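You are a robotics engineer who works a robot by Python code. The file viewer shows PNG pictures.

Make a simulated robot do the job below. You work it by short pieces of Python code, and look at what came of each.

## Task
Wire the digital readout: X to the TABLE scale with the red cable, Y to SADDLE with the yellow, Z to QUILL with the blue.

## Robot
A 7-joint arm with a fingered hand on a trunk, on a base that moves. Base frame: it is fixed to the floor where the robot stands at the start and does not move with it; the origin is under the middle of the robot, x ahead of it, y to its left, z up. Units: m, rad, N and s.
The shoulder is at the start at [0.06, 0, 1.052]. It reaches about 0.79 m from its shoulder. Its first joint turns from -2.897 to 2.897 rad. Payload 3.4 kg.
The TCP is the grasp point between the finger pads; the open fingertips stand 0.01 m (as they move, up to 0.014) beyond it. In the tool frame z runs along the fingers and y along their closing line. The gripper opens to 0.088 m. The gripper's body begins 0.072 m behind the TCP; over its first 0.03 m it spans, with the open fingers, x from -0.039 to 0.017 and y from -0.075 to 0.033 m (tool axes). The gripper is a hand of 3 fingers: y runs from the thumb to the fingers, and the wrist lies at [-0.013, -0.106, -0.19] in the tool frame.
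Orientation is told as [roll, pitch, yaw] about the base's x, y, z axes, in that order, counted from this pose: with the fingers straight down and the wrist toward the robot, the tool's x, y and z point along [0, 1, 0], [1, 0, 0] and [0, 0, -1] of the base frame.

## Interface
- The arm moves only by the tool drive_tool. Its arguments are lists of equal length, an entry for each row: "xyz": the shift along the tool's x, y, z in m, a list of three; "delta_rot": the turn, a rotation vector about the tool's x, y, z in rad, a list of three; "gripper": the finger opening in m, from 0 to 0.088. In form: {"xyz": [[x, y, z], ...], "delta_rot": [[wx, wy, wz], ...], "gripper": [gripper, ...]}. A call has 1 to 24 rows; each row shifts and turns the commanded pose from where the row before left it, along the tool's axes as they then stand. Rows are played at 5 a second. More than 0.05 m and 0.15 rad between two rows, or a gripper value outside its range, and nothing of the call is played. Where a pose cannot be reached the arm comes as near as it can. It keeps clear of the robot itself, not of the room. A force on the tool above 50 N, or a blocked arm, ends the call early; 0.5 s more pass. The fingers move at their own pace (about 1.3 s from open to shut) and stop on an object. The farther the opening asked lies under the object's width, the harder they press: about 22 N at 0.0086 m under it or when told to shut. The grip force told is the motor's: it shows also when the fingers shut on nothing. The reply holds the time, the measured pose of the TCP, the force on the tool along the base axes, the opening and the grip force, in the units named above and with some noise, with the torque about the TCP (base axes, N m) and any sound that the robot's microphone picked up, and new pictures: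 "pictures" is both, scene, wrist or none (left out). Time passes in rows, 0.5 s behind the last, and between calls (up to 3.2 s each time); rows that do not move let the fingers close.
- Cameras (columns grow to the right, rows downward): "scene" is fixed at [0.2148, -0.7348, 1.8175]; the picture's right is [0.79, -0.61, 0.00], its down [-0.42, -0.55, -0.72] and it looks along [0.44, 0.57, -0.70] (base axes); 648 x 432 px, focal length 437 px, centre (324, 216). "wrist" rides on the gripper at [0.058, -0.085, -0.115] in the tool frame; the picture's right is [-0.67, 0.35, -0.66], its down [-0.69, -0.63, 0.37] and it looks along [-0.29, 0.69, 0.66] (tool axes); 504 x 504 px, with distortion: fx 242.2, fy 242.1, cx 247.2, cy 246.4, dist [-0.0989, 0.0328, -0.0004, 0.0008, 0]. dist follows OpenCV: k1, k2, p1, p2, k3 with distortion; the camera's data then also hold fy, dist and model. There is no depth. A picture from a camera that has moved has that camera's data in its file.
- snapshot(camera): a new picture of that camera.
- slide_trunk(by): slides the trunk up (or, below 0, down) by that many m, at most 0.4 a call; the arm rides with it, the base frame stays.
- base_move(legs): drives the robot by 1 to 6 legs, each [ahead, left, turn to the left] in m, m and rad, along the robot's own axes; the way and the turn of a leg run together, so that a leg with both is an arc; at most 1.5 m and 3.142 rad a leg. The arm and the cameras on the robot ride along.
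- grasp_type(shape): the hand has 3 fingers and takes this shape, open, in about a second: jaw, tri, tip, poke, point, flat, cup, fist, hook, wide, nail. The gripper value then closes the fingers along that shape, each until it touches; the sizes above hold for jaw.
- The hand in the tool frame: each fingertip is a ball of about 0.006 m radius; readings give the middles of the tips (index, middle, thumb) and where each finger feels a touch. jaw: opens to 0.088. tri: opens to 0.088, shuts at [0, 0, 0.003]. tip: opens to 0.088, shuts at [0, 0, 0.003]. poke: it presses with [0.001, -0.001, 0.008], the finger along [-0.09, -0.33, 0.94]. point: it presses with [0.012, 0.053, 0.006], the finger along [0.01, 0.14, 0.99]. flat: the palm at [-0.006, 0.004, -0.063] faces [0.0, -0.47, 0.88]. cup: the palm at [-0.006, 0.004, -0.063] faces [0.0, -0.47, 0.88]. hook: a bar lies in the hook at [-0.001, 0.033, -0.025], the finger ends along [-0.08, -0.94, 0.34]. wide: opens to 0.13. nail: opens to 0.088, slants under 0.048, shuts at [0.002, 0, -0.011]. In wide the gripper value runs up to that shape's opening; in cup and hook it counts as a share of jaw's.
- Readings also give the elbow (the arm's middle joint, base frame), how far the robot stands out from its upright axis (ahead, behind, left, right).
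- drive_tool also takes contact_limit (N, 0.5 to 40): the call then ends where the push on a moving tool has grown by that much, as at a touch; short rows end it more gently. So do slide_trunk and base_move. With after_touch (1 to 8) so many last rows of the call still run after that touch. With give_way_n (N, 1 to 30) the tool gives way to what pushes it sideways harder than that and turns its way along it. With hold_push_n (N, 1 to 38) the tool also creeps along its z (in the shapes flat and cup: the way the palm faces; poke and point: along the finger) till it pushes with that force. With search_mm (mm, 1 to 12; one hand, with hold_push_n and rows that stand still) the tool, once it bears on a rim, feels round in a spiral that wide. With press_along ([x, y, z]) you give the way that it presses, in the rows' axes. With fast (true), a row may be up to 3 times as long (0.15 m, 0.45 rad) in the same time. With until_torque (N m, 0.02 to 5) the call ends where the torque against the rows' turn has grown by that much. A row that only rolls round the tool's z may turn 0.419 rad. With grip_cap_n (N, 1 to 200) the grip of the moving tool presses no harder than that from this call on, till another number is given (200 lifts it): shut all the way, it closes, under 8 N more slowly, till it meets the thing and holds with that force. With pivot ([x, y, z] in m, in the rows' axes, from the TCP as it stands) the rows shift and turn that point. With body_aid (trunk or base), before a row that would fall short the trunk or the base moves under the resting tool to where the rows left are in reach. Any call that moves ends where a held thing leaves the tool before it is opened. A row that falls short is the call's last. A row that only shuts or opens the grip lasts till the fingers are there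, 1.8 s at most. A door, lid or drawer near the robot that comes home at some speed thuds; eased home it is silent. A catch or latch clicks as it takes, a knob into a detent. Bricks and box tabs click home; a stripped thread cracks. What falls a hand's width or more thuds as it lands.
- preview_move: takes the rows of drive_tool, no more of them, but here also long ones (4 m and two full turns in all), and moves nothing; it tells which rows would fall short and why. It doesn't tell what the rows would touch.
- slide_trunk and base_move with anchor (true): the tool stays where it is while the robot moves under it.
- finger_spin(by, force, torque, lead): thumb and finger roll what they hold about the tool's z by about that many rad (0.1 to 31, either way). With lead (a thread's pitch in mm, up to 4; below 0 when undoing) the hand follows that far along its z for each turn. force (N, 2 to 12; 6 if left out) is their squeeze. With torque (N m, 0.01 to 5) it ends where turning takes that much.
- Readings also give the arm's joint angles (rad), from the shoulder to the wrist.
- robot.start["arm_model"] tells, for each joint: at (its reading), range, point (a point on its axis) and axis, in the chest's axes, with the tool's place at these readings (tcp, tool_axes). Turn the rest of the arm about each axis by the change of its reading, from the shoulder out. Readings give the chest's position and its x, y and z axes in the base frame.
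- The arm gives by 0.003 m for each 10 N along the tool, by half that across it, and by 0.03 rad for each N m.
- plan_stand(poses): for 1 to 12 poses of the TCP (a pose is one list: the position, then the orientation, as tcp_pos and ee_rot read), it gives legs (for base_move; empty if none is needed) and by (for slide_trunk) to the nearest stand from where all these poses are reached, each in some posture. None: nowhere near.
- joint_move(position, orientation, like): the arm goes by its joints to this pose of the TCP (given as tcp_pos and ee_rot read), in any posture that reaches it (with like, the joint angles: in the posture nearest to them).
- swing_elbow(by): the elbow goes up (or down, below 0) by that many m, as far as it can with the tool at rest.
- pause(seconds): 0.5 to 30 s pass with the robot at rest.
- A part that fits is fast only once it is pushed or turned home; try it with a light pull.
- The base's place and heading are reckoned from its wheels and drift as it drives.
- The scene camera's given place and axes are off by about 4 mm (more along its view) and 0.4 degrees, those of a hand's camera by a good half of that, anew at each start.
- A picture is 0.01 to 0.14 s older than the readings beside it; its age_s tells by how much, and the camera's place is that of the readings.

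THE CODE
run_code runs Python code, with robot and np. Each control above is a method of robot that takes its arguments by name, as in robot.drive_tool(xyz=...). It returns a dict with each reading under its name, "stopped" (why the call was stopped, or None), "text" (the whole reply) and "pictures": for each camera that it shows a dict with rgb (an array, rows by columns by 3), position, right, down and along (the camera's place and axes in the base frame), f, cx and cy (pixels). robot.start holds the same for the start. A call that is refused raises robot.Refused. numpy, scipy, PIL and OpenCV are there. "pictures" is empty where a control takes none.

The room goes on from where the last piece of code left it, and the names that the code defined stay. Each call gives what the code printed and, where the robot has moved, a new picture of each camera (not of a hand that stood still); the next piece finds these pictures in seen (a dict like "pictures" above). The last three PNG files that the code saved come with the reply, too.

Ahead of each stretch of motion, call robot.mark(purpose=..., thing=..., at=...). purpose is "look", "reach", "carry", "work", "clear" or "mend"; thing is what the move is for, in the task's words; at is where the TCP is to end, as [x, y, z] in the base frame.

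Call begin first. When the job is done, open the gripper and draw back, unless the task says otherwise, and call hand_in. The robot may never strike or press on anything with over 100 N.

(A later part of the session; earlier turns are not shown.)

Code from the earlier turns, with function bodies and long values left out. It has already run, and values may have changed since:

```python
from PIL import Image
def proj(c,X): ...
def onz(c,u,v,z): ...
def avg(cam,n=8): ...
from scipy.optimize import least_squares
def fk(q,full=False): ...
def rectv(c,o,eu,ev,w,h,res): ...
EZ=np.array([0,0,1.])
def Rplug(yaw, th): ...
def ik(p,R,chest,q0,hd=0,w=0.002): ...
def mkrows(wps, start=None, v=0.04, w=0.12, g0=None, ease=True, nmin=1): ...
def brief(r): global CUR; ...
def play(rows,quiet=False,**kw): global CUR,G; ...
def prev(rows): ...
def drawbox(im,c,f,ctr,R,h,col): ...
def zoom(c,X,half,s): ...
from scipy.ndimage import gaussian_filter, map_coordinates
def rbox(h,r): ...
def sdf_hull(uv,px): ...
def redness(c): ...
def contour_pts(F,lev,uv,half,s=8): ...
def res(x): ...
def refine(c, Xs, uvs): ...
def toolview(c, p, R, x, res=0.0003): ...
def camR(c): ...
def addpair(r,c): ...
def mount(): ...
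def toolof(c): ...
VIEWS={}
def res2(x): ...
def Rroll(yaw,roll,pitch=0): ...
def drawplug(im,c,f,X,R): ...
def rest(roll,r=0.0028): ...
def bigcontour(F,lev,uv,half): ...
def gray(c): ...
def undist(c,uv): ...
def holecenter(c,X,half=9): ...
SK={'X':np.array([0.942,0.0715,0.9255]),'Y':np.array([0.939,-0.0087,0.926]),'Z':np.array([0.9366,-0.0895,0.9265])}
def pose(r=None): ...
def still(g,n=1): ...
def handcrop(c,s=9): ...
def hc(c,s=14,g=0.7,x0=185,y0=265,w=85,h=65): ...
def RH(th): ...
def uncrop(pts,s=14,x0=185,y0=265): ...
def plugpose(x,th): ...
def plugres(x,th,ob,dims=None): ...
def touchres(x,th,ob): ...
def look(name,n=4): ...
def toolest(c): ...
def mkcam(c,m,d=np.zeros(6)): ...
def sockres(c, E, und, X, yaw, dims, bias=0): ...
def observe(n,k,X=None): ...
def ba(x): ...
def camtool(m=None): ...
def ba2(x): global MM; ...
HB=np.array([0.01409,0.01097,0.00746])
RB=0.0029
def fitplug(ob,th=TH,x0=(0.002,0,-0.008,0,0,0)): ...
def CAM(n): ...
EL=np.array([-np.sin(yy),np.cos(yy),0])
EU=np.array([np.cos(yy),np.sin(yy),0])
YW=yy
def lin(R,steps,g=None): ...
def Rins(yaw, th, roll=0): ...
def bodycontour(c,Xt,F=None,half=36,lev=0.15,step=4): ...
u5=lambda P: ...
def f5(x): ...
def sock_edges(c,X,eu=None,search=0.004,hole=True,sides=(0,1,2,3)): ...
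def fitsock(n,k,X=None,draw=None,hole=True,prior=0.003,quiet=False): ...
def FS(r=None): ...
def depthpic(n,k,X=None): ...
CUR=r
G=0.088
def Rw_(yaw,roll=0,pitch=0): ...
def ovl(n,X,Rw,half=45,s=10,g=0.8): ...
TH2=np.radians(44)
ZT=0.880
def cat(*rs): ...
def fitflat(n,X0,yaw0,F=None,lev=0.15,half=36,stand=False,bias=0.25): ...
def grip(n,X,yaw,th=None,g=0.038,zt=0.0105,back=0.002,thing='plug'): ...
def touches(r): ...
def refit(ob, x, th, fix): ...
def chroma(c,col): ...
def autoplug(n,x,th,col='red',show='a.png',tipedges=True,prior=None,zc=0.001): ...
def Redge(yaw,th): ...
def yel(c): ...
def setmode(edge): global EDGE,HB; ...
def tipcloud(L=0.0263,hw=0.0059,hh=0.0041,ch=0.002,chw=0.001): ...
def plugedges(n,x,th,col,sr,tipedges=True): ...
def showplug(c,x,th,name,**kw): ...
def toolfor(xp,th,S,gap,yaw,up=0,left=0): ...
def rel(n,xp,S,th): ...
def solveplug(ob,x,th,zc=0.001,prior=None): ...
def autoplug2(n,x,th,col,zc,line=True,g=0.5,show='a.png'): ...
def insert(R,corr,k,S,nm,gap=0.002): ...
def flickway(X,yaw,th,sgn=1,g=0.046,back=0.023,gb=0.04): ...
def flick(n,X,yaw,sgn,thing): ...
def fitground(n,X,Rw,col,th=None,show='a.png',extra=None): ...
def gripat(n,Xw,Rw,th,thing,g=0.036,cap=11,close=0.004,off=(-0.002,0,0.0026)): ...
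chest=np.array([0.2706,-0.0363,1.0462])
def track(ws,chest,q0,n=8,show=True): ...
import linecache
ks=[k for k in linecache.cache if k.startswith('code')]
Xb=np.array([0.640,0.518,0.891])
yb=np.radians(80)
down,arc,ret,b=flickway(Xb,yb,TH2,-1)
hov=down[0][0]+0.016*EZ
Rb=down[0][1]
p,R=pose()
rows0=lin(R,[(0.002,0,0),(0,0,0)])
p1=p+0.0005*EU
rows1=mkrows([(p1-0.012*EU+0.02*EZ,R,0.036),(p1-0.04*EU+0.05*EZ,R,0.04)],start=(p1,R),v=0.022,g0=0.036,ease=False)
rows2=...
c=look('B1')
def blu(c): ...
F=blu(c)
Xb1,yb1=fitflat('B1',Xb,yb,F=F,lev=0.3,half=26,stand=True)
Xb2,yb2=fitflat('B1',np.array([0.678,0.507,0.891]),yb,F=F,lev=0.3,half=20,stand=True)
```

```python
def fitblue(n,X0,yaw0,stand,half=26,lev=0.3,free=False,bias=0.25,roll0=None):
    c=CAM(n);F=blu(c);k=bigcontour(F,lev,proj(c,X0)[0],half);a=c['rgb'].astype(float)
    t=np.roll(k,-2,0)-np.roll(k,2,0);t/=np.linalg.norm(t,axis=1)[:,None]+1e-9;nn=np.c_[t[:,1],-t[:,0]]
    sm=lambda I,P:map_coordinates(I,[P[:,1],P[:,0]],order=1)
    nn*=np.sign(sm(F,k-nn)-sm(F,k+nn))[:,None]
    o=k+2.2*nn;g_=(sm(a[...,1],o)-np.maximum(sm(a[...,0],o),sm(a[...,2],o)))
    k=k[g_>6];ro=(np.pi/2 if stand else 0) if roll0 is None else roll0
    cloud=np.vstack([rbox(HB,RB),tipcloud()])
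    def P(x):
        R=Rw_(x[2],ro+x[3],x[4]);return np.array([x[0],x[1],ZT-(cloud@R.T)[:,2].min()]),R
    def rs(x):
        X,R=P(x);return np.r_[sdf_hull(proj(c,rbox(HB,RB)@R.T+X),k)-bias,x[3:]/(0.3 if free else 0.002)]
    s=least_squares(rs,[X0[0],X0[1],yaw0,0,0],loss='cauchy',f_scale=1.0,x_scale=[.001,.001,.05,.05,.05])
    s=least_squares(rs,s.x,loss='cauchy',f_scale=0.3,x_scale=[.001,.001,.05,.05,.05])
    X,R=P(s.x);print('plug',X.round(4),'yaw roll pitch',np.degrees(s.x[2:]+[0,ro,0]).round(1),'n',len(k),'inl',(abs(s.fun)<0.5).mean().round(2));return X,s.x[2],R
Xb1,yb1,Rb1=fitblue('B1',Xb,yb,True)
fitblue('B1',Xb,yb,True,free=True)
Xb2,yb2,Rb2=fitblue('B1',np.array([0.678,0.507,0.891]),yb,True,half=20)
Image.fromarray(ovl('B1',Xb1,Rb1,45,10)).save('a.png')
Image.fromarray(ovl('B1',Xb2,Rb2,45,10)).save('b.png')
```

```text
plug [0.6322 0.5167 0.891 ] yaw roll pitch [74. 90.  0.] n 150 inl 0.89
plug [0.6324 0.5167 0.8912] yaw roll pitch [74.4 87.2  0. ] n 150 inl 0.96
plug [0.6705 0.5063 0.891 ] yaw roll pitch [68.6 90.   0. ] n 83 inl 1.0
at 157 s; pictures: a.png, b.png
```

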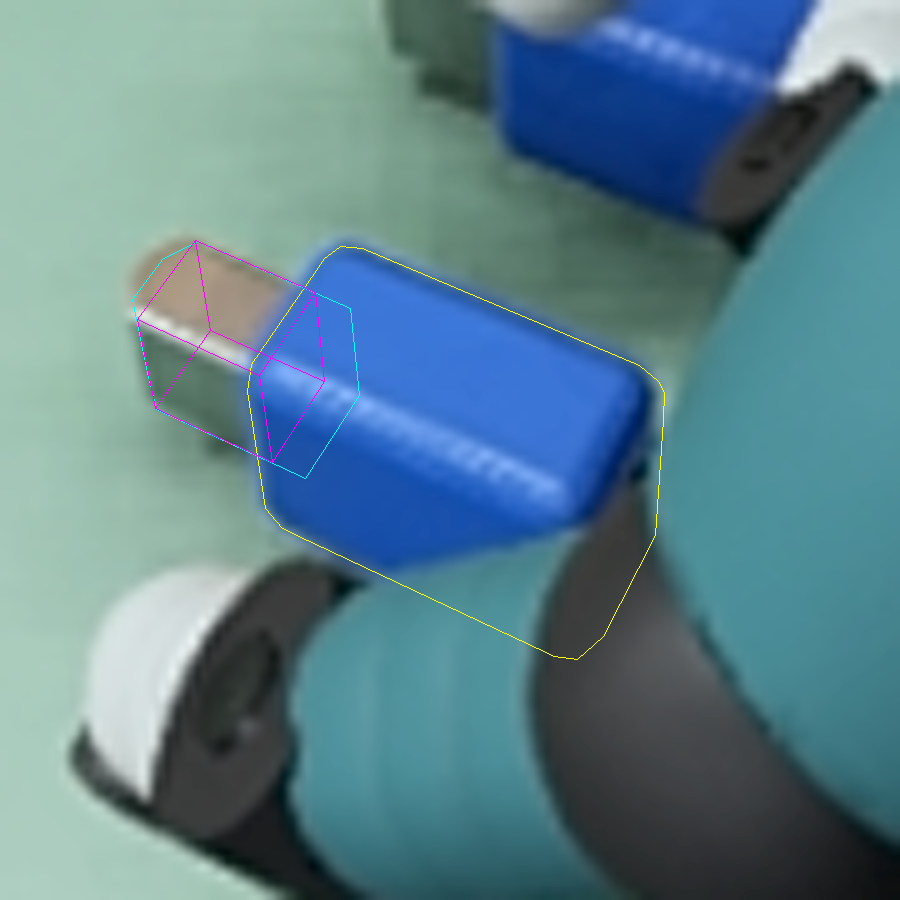

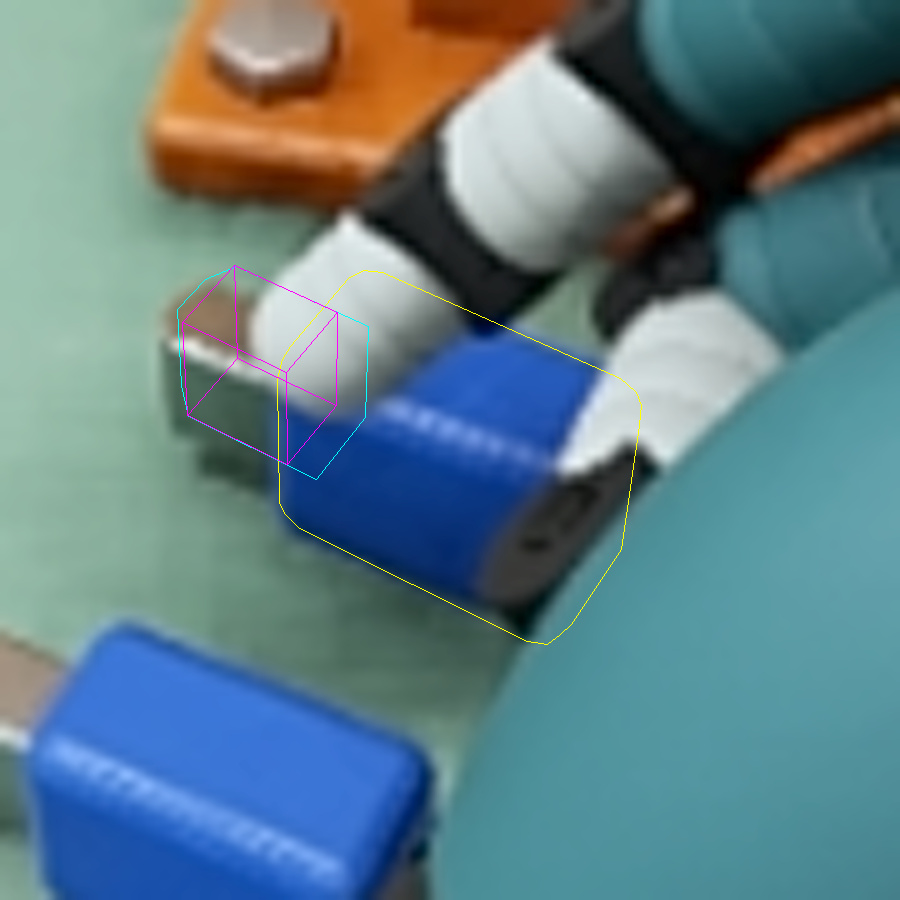

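```python
Xe=flick('B1',Xb1,yb1,-1,'blue cable plug')
c=look('B2')
try:
    Xf,yf,Rf=fitblue('B2',Xe,yb1,False,half=38,free=True)
    Image.fromarray(ovl('B2',Xf,Rf,50,10)).save('a.png')
except Exception as e: print(e)
```

```text
time: 160.5
tcp_pos: [0.6121, 0.522, 0.9095]
ee_rot: [0.771, 0.0, -0.279]
contact_force: [0.1, 0.0, -0.2]
moment: [0.01, -0.02, 0.02]
gripper_width: 0.0395
grasp_force: 0.0
fingertips: [[-0.0002, 0.0258, 0.0046], [-0.0077, -0.0032, -0.0404], [0.0002, -0.0275, 0.004]]
joint angles: [-0.607, 1.103, 1.025, 1.454, 1.089, -1.15, -0.318]
joints allow a turn about the tool's z of: [1.571, -3.84]
plug [0.6431 0.521  0.8947] yaw roll pitch [-14.8 -17.4 -34.5] n 162 inl 0.43
at 160 s; pictures: scene, wrist, a.png
```

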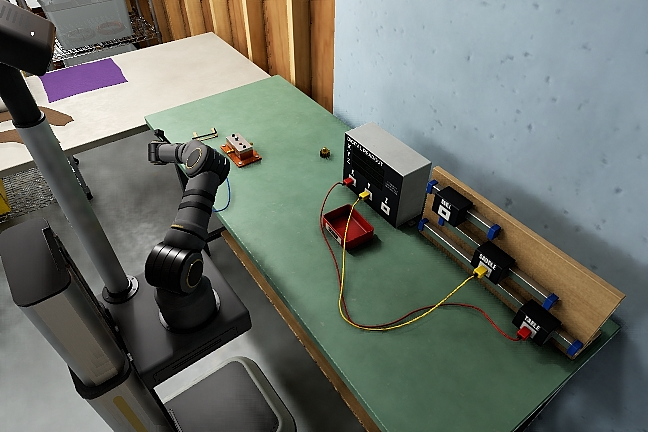

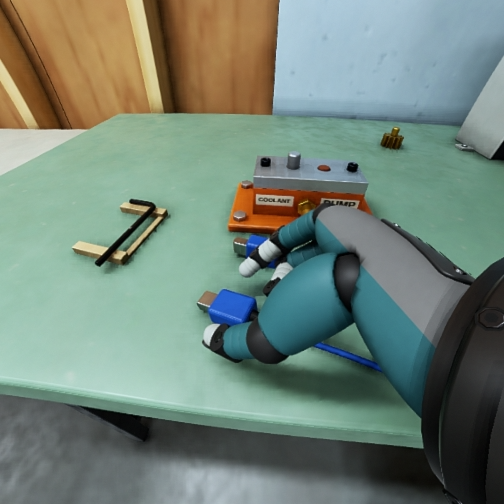

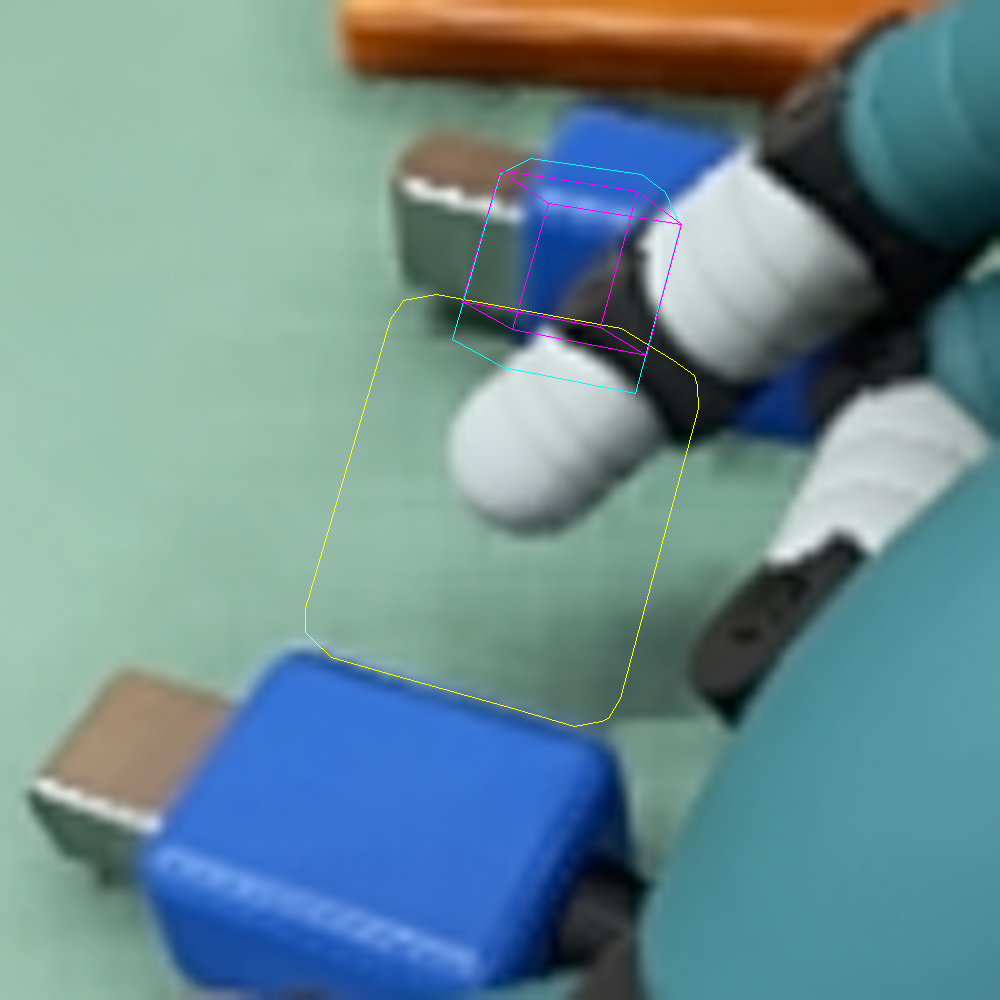

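```python
X0=onz(CAM('B2'),233,308,ZT+0.0075);print(X0,Xe)
Xf,yf,Rf=fitblue('B2',X0,yb1,False,half=32,free=False)
Xf,yf,Rf=fitblue('B2',Xf,yf,False,half=32,free=True)
Image.fromarray(ovl('B2',Xf,Rf,45,10)).save('a.png')
Xw,Rw=fitground('B2',Xf,Rf,'blue',show='b.png')
```

```text
[0.6179 0.5266 0.8875] [0.60916 0.52333 0.8875 ]
plug [0.6165 0.527  0.8875] yaw roll pitch [74.8  0.   0. ] n 162 inl 0.74
plug [0.615  0.5262 0.8893] yaw roll pitch [67.7 -0.   9.9] n 162 inl 0.83
B2 [0.61599 0.52662 0.88814] ypr [68.5  7.8  1.2]
at 160 s; pictures: a.png, b.png
```

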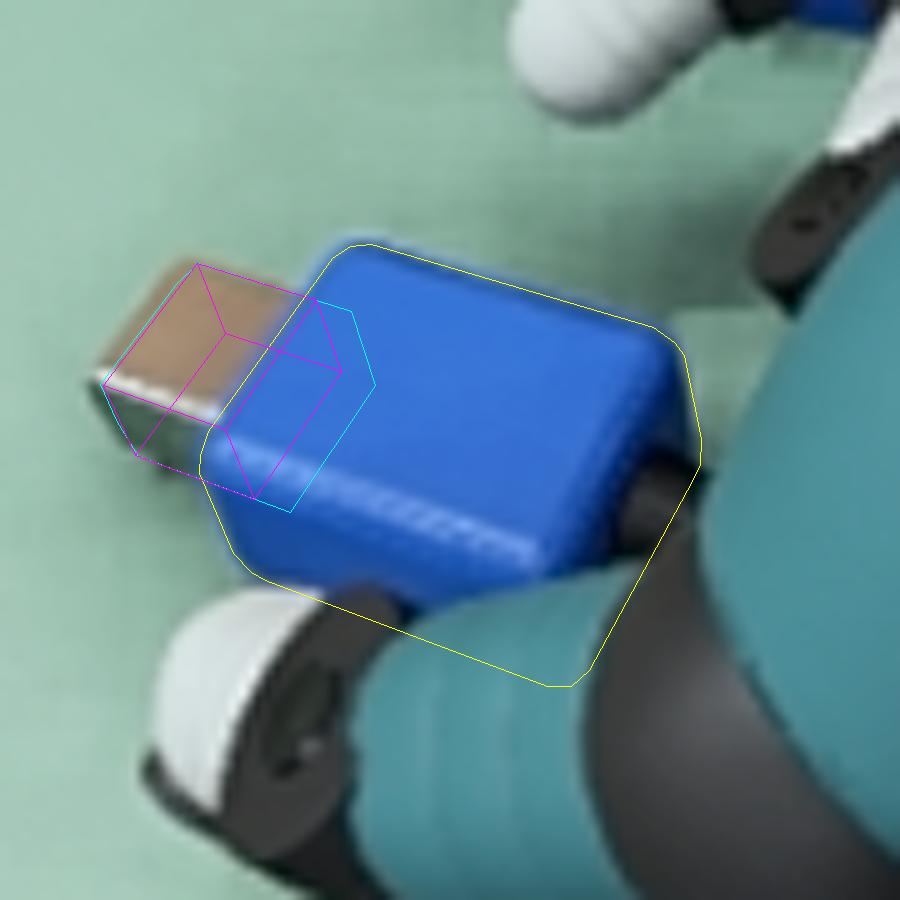

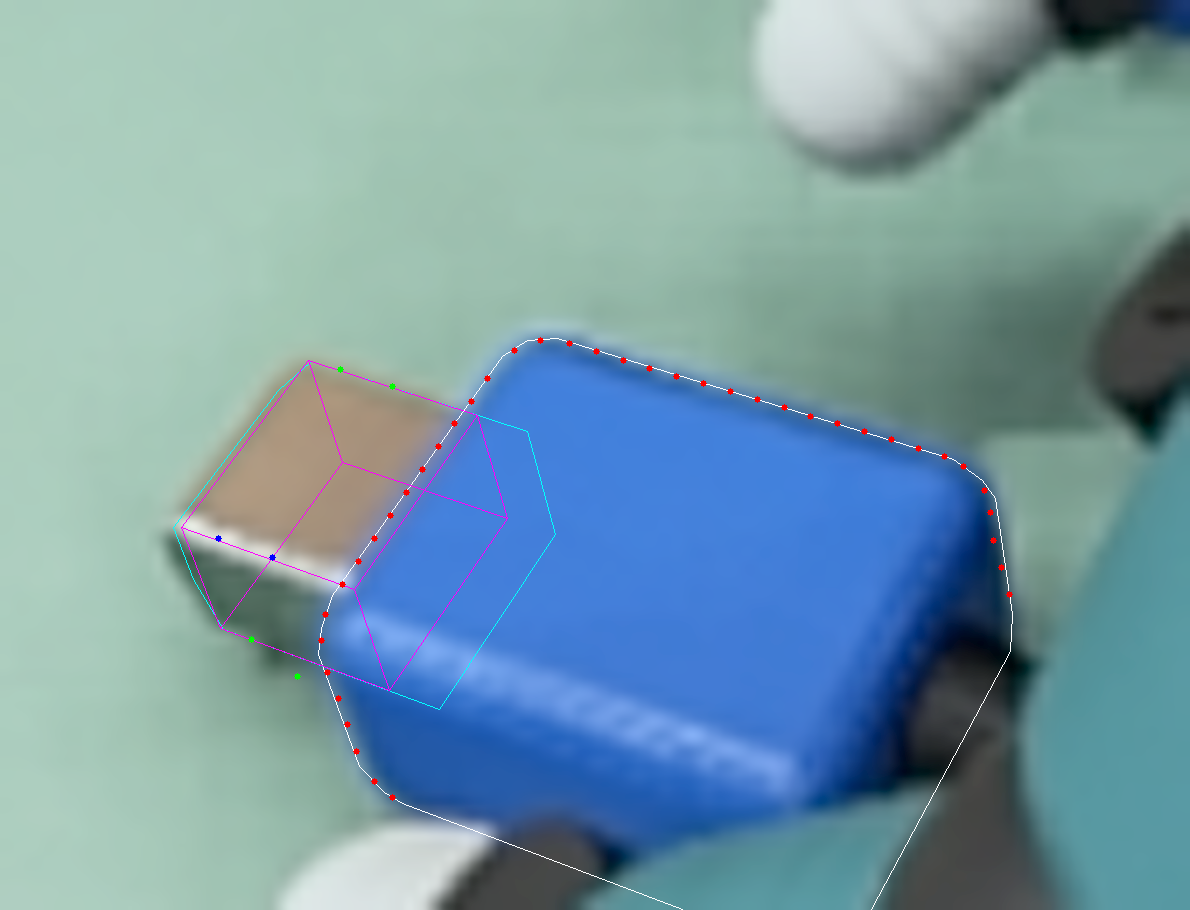

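```python
r=gripat('B2',np.array([0.6157,0.5265,0.8887]),Rw_(np.radians(68.3),0,np.radians(8.5)),TH2,'blue cable plug')
BIAS=0.15
c=look('B3');xb=autoplug2('B3',[0.002,0,-0.003,0,0,0],TH2,'blue',0.0005,g=0.7)
```

```text
time: 163.4
tcp_pos: [0.6156, 0.5246, 0.8904]
ee_rot: [0.615, -0.004, -0.379]
contact_force: [-1.0, -0.4, -0.2]
mean force: [-0.04, 0.06, 0.62]
moment: [0.01, 0.0, -0.03]
gripper_width: 0.0181
grasp_force: 5.7
fingertips: [[0.0007, 0.013, 0.0027], [-0.0077, -0.0034, -0.0461], [-0.0007, -0.0184, 0.0025]]
touch: [[0.0001, 0.0086, 0.0024], -, [-0.0001, -0.0123, 0.0019]]
joint angles: [-0.737, 1.194, 1.011, 1.208, 1.244, -1.272, -0.511]
joints allow a turn about the tool's z of: [0.698, -3.316]
B3 pos mm [ 0.8  1.6 -2.1] ypr [ 1.3 -0.3  1.6] bias 0.22 n 47 4 2
at 163 s; pictures: scene, wrist, a.png
```

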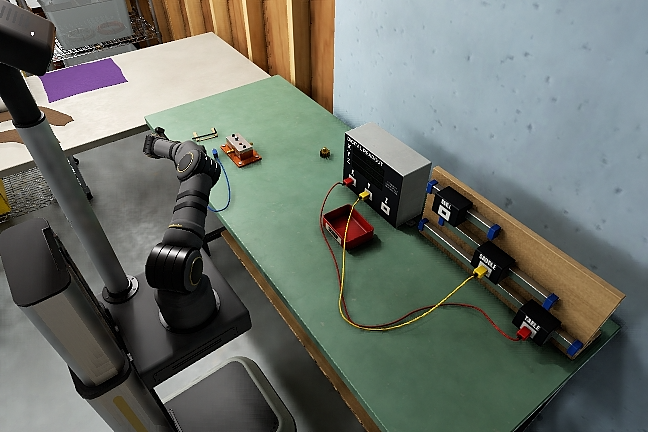

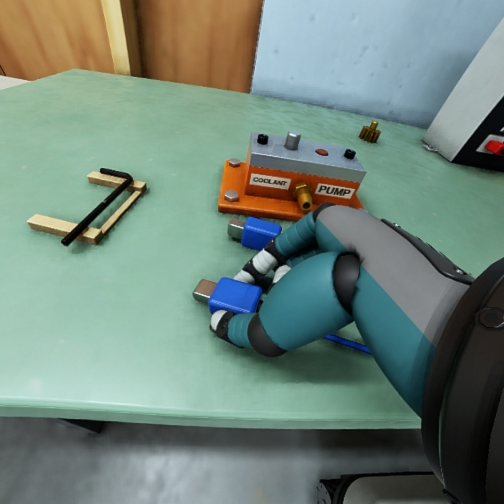

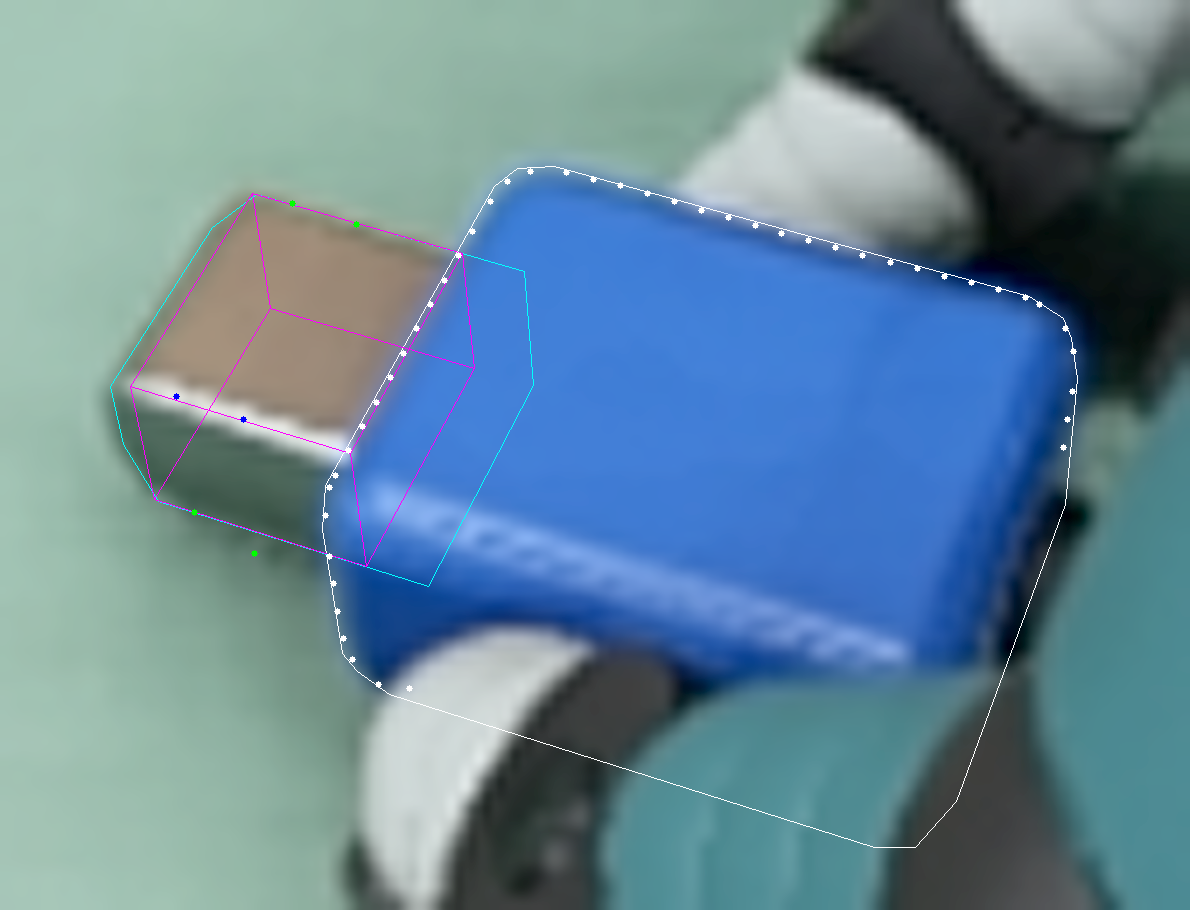

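```python
p,R=pose()
pQ,RQ=toolfor(xb,TH2,SK['Q'],0.016,YW,up=0.001);print(pQ)
W=[(p+0.03*EZ,R,G),(np.array([0.64,0.43,0.99]),Rplug(np.radians(62),TH2),G),(np.array([0.71,0.2,1.03]),Rplug(np.radians(42),TH2),G),(np.array([0.765,-0.03,1.05]),Rplug(np.radians(20),TH2),G),(np.array([0.785,-0.22,1.06]),Rplug(np.radians(6),TH2),G),(pQ-0.045*EU+0.002*EZ+0.004*EL,RQ,G),(pQ,RQ,G)]
rowsA=mkrows(W[:4],v=0.034,w=0.1)
rowsB=mkrows(W[4:],start=W[3][:2],v=0.03,w=0.1)
prev(rowsA);prev(cat(rowsA,rowsB))
track([(p,R)]+[w_[:2] for w_ in W],chest,np.array(CUR['joint angles']))
```

```text
[ 0.88911 -0.29264  1.06719]
20 rows
every row is in reach
fingertips at the last pose, as now bent (base frame): [[0.771, -0.042, 1.046], [0.729, -0.041, 1.076], [0.76, -0.014, 1.046]]
32 rows
every row is in reach
fingertips at the last pose, as now bent (base frame): [[0.889, -0.307, 1.062], [0.851, -0.288, 1.092], [0.89, -0.276, 1.062]]
[0.615 0.524 0.92 ] [-0.73  1.15  1.04  1.21  1.28 -1.3  -0.55] err 0.0 margin 0.71
[0.64 0.43 0.99] [-0.34  0.83  1.18  1.72  1.3  -1.3  -0.27] err 0.0 margin 0.71
[0.71 0.2  1.03] [ 0.69  0.56  1.72  2.21  1.48 -1.23 -0.23] err 0.0 margin 0.35
[ 0.765 -0.03   1.05 ] [ 1.4   0.81  1.94  2.29  1.37 -1.28 -0.43] err 0.0 margin 0.27
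[ 0.785 -0.22   1.06 ] [ 1.67  0.93  1.81  2.1   1.27 -1.18 -0.67] err 0.0 margin 0.47
[ 0.844 -0.287  1.069] [ 1.38  0.94  1.57  1.71  1.23 -1.22 -0.73] err 0.0 margin 0.79
[ 0.889 -0.293  1.067] [ 1.18  1.    1.47  1.48  1.2  -1.21 -0.79] err 0.0 margin 0.8
at 163 s; pictures: scene, wrist
```

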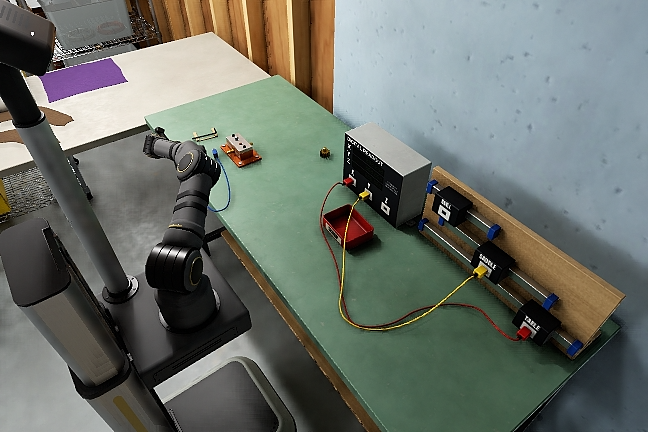

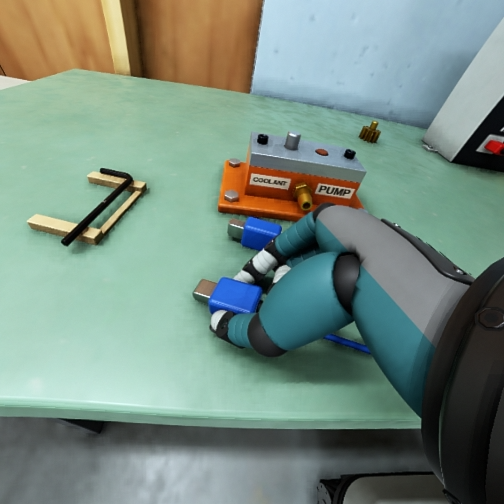

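```python
robot.mark(purpose='carry',thing='blue plug to the QUILL scale',at=pQ.tolist())
r=play(cat(still(G,1),rowsA),grip_cap_n=11)
c=look('B4');xb4=autoplug2('B4',xb,TH2,'blue',0.0005,g=0.7)
s=avg('scene',3);Image.fromarray(np.clip(s['rgb'],0,255).astype(np.uint8)[110:330,140:470]).resize((1320,880),Image.LANCZOS).save('s.png')
```

```text
time: 168.1
tcp_pos: [0.7633, -0.0301, 1.048]
ee_rot: [0.771, 0.008, -1.224]
contact_force: [-0.2, -0.2, -0.2]
moment: [0.0, 0.03, 0.0]
gripper_width: 0.018
grasp_force: 4.9
fingertips: [[0.0007, 0.013, 0.0027], [-0.0069, -0.0019, -0.0476], [0.001, -0.0183, 0.0018]]
touch: [[-0.0003, 0.0093, 0.0034], -, [0.0015, -0.0127, 0.0015]]
joint angles: [1.424, 0.768, 1.93, 2.29, 1.389, -1.239, -0.417]
joints allow a turn about the tool's z of: [4.887, -5.061]
B4 pos mm [ 0.8  1.9 -2.2] ypr [-0.8 -6.9  2.6] bias 0.18 n 47 2 2
at 168 s; pictures: scene, wrist, a.png, s.png
```

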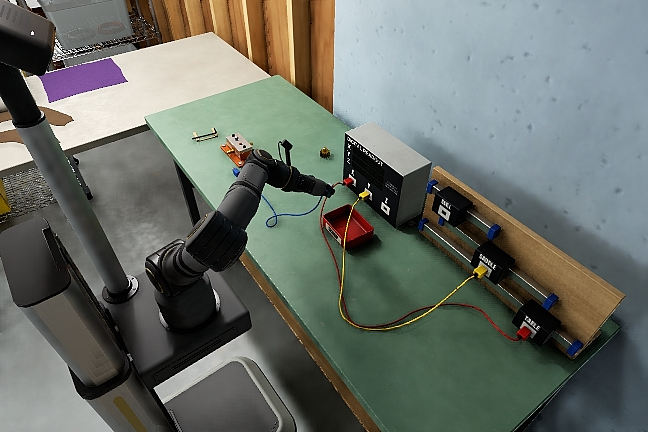

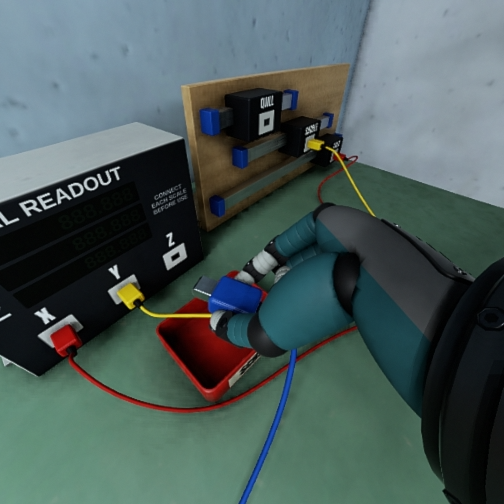

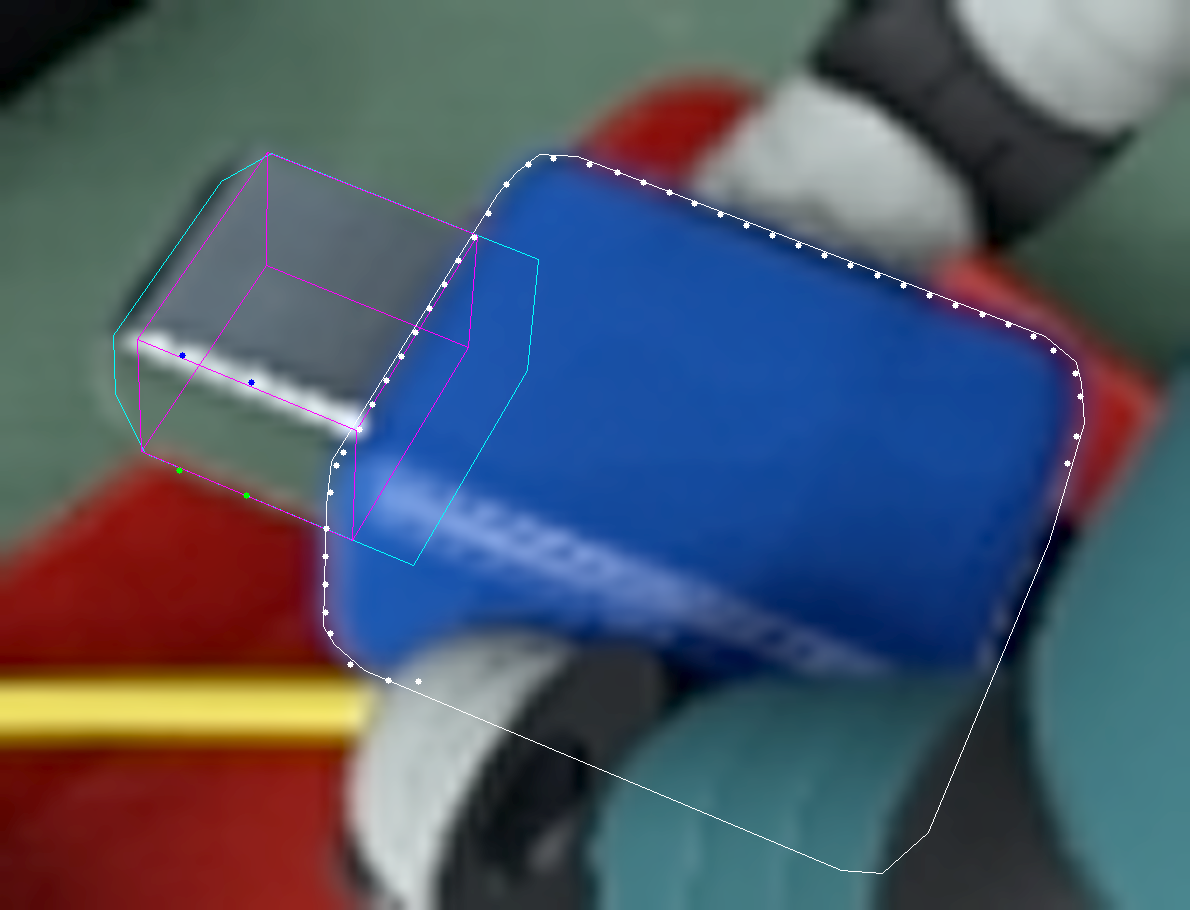

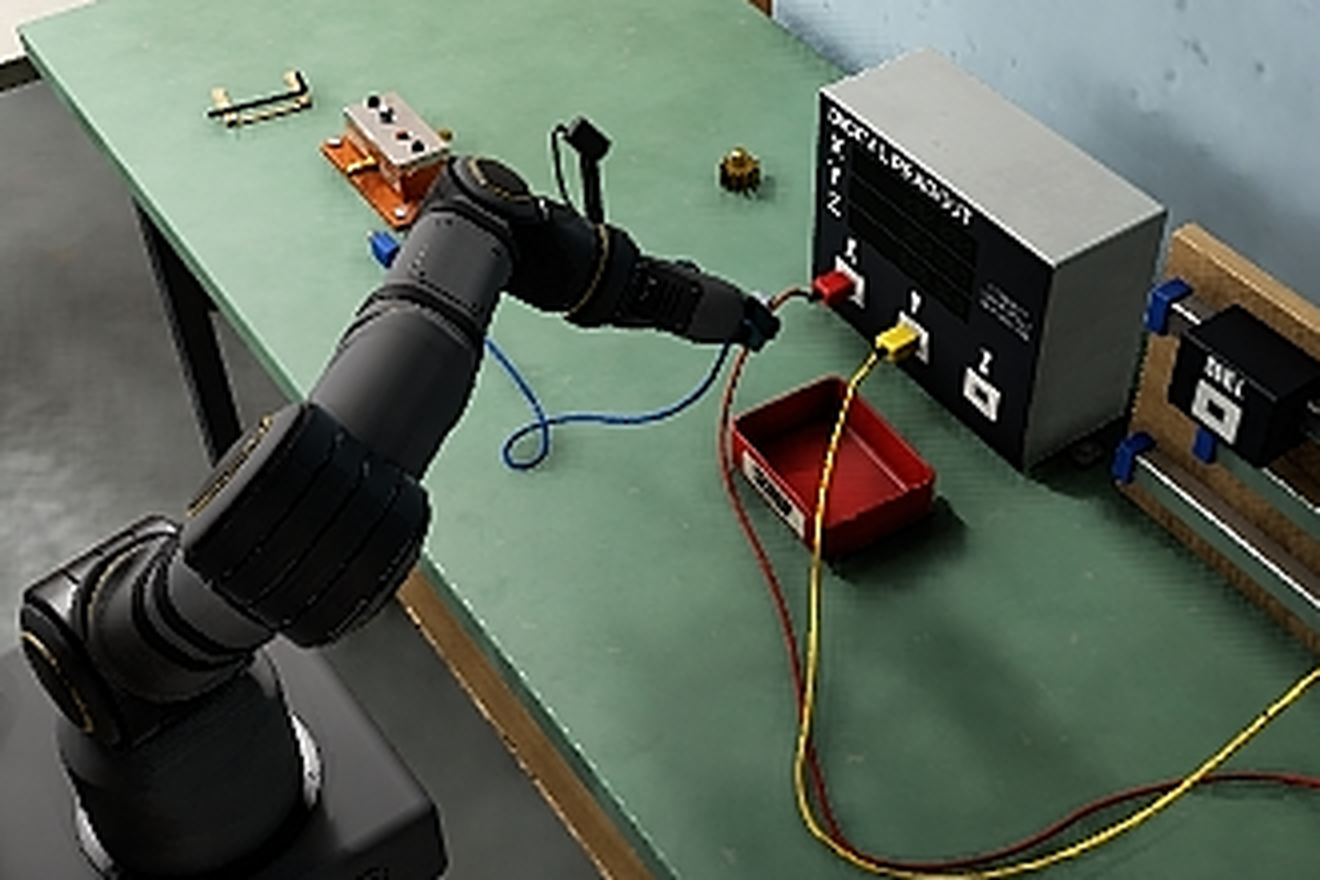

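```python
xb=xb4
pQ,RQ=toolfor(xb,TH2,SK['Q'],0.016,YW,up=0.001);print(pQ)
W=[(np.array([0.785,-0.22,1.06]),Rplug(np.radians(6),TH2-np.radians(4)),0.0),(pQ-0.045*EU+0.002*EZ+0.004*EL,RQ,0.0),(pQ,RQ,0.0)]
rowsB=mkrows(W,start=toolest(VIEWS['B4']),v=0.028,w=0.1,g0=0.0)
prev(rowsB)
r=play(rowsB,grip_cap_n=11)
c=look('B5');xb5=autoplug2('B5',xb,TH2,'blue',0.0005,g=0.6)
SQ=fitsock('B5','Q',draw='b.png',prior=0.004)
rel('B5',xb5,SQ,TH2)
s=avg('scene',3);Image.fromarray(np.clip(s['rgb'],0,255).astype(np.uint8)[110:330,180:510]).resize((1320,880),Image.LANCZOS).save('s.png')
```

```text
[ 0.88942 -0.29297  1.06743]
13 rows
every row is in reach
fingertips at the last pose, as now bent (base frame): [[0.892, -0.307, 1.066], [0.856, -0.29, 1.102], [0.893, -0.276, 1.066]]
time: 171.6
tcp_pos: [0.8909, -0.2948, 1.0707]
ee_rot: [0.644, -0.052, -1.588]
contact_force: [-0.5, -0.7, 1.2]
moment: [0.0, 0.01, -0.03]
gripper_width: 0.0156
grasp_force: 5.2
fingertips: [[-0.0001, 0.0118, 0.0036], [-0.0067, -0.0027, -0.049], [-0.0002, -0.0186, 0.0029]]
touch: [[-0.0005, 0.0075, 0.0028], -, [-0.0007, -0.014, 0.0029]]
joint angles: [1.1, 0.967, 1.414, 1.354, 1.318, -1.234, -0.981]
joints allow a turn about the tool's z of: [0.698, -2.618]
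B5 pos mm [ 0.7  2.2 -3. ] ypr [-0.5 -9.   0.8] bias 0.23 n 48 2 2
Q 33 [ 0  0 14 13  0  0  3  3] [ 0.93345 -0.29261  1.06455] sd [0.0004 0.004  0.0006] med 0.3
nose rel socket (fwd,left,up) mm [-16.5  -0.6   3.3] yaw pitch roll [ 0.5 -2.  -2.3]
at 172 s; pictures: scene, wrist, a.png, b.png, s.png
```

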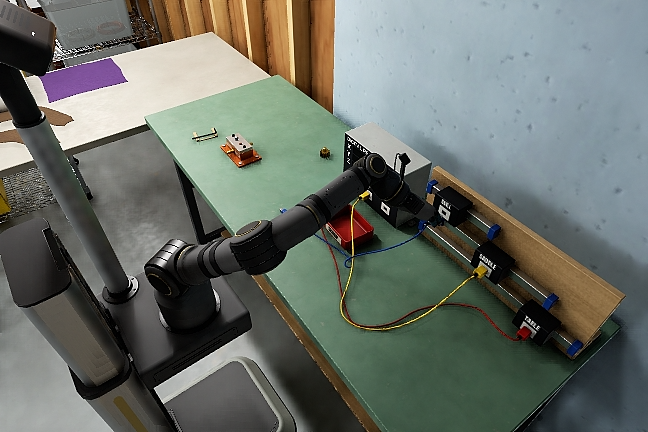

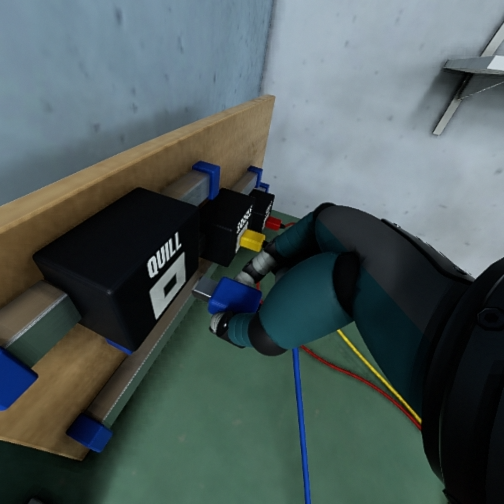

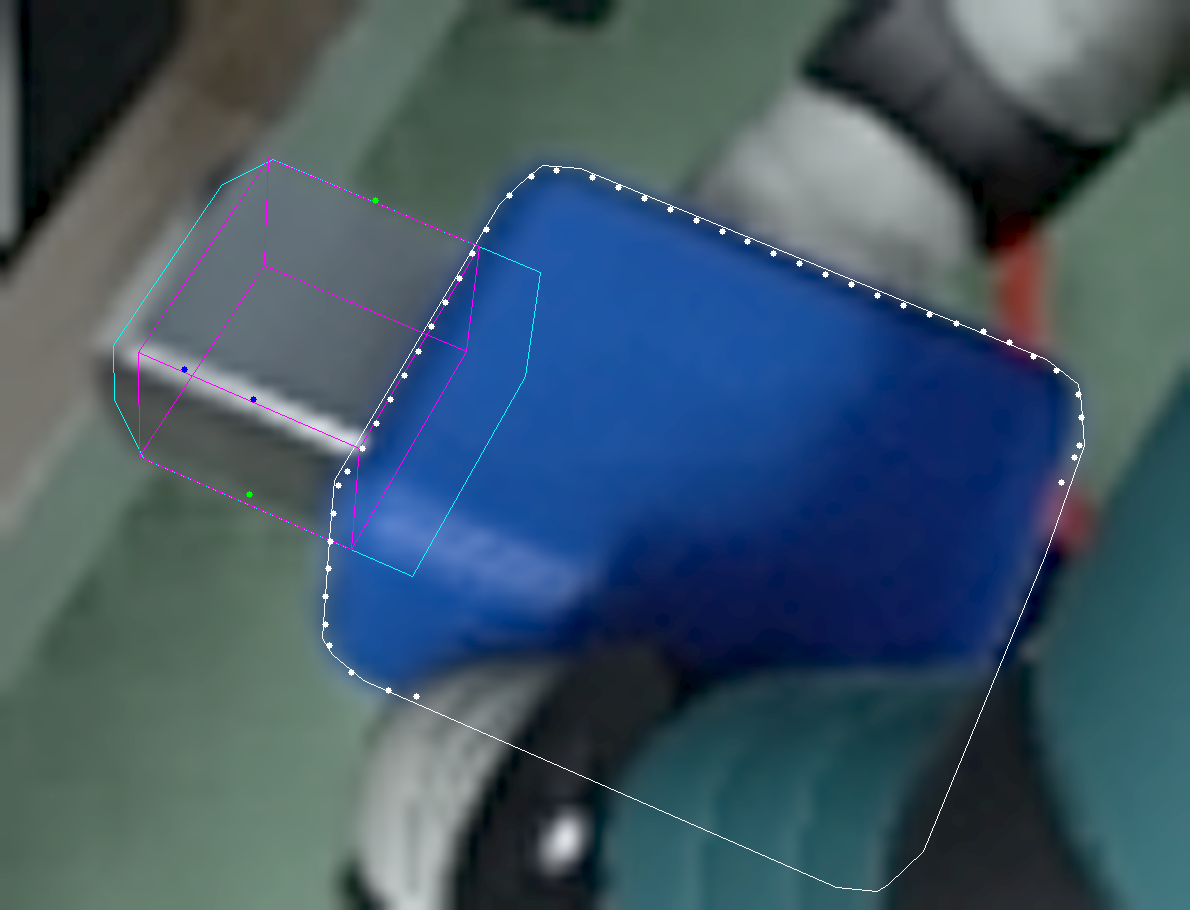

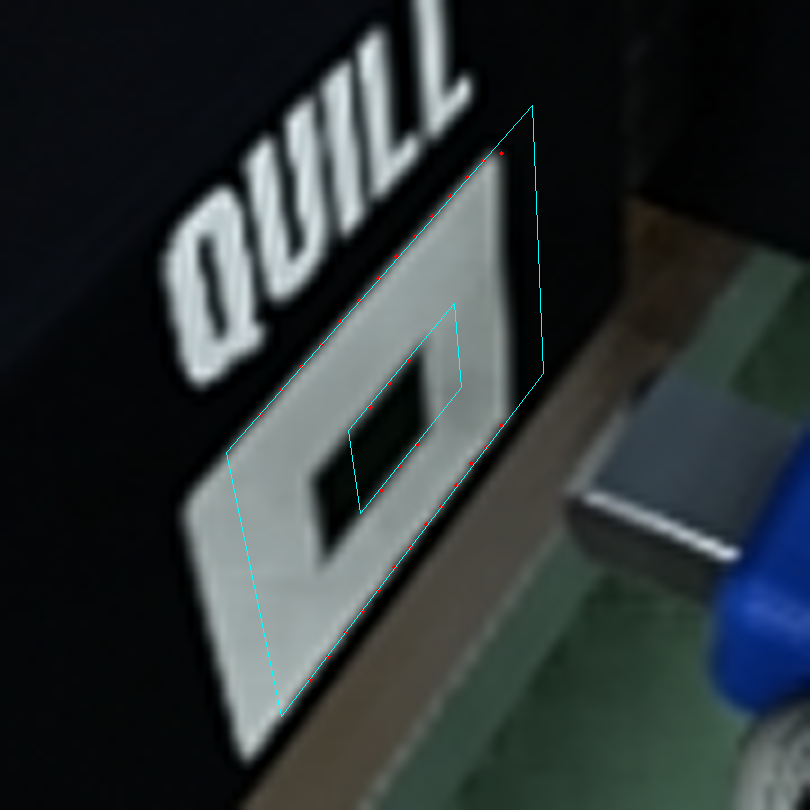

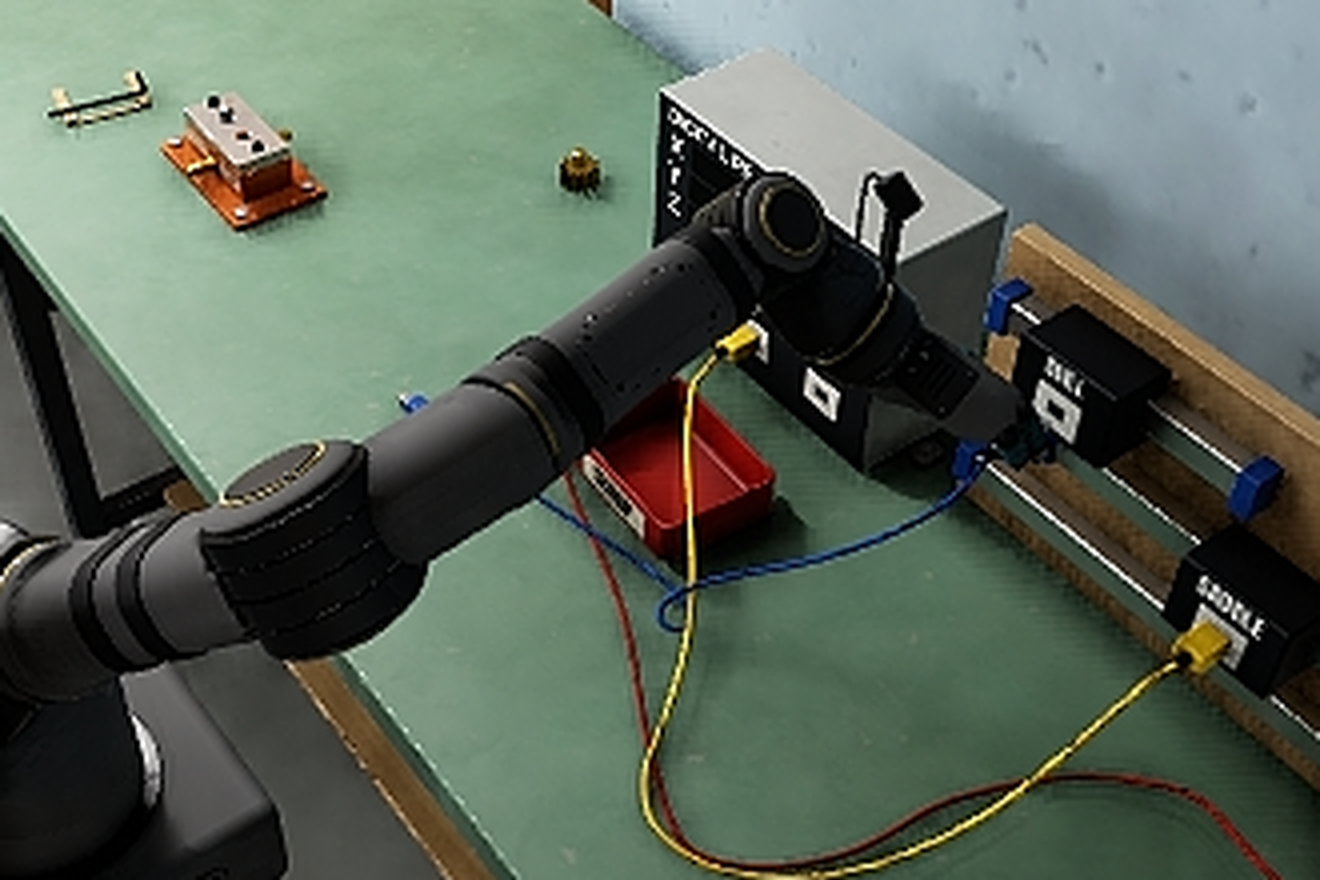

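```python
SQ=fitsock('B5','Q',X=SQ+0.0075*EL,draw='b.png',prior=0.004)
rel('B5',xb5,SQ,TH2)
s=avg('scene',8);Image.fromarray(np.clip(s['rgb'],0,255).astype(np.uint8)[220:290,305:395]).resize((1260,980),Image.BICUBIC).save('s.png')
print(VIEWS['B5']['r']['text'])
for n in ['Y7','Y8','y1','X1','X2','Y2','Y3','S1']:
    r_=VIEWS[n]['r'];print(n,r_['gripper_width'],r_['grasp_force'],r_['fingertips'])
```

```text
Q 80 [15 15 15 15  5  5  5  5] [ 0.934   -0.2885   1.06373] sd [0.0002 0.0002 0.0004] med 0.55
nose rel socket (fwd,left,up) mm [-16.9  -4.7   4.2] yaw pitch roll [ 0.5 -2.  -2.3]
time: 171.6
tcp_pos: [0.8909, -0.2948, 1.0707]
ee_rot: [0.644, -0.052, -1.588]
contact_force: [-0.5, -0.7, 1.2]
moment: [0.0, 0.01, -0.03]
gripper_width: 0.0156
grasp_force: 5.2
shape: tip
fingertips: [[-0.0001, 0.0118, 0.0036], [-0.0067, -0.0027, -0.049], [-0.0002, -0.0186, 0.0029]]
touch: [[-0.0005, 0.0075, 0.0028], -, [-0.0007, -0.014, 0.0029]]
joint angles: [1.1, 0.967, 1.414, 1.354, 1.318, -1.234, -0.981]
elbow: [0.4592, -0.2178, 1.1901]
joints allow a turn about the tool's z of: [0.698, -2.618]
trunk travel left (down, up): [-0.519, 0.071]
robot x, y, heading: [0.2694, -0.0378, 0.003]
stands out: [0.633, 0.268, 0.262, 0.29]
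chest position: [0.269, -0.0382, 1.0454]
chest axes: [[1.0, 0.0019, 0.0001], [-0.0019, 1.0, 0.0], [-0.0001, 0.0, 1.0]]
Y7 0.0162 11.6 [[0.0, 0.0133, 0.003], [-0.0063, -0.0024, -0.0455], [0.0001, -0.0169, 0.002]]
Y8 0.0162 11.1 [[0.0, 0.0133, 0.003], [-0.0068, -0.0019, -0.0492], [0.0001, -0.0169, 0.002]]
y1 0.0156 11.1 [[0.0, 0.0133, 0.003], [-0.0068, -0.0019, -0.0492], [0.0015, -0.0161, 0.0026]]
X1 0.0153 21.9 [[-0.0007, 0.0128, 0.0025], [-0.0072, -0.0017, -0.0493], [-0.0022, -0.0154, 0.002]]
X2 0.0153 22.1 [[-0.0007, 0.0128, 0.0025], [-0.0077, -0.0024, -0.05], [-0.0002, -0.0154, 0.0021]]
Y2 0.007 11.6 [[-0.0003, 0.0113, 0.0041], [-0.0082, -0.0032, -0.0423], [0.0006, -0.0104, 0.0035]]
Y3 0.0067 11.8 [[-0.0003, 0.0113, 0.0041], [-0.0071, -0.0019, -0.0494], [-0.0017, -0.0096, 0.0027]]
S1 0.0068 12.0 [[-0.0003, 0.0113, 0.0041], [-0.0071, -0.0019, -0.0494], [0.0006, -0.0098, 0.003]]
at 172 s; pictures: b.png, s.png
```

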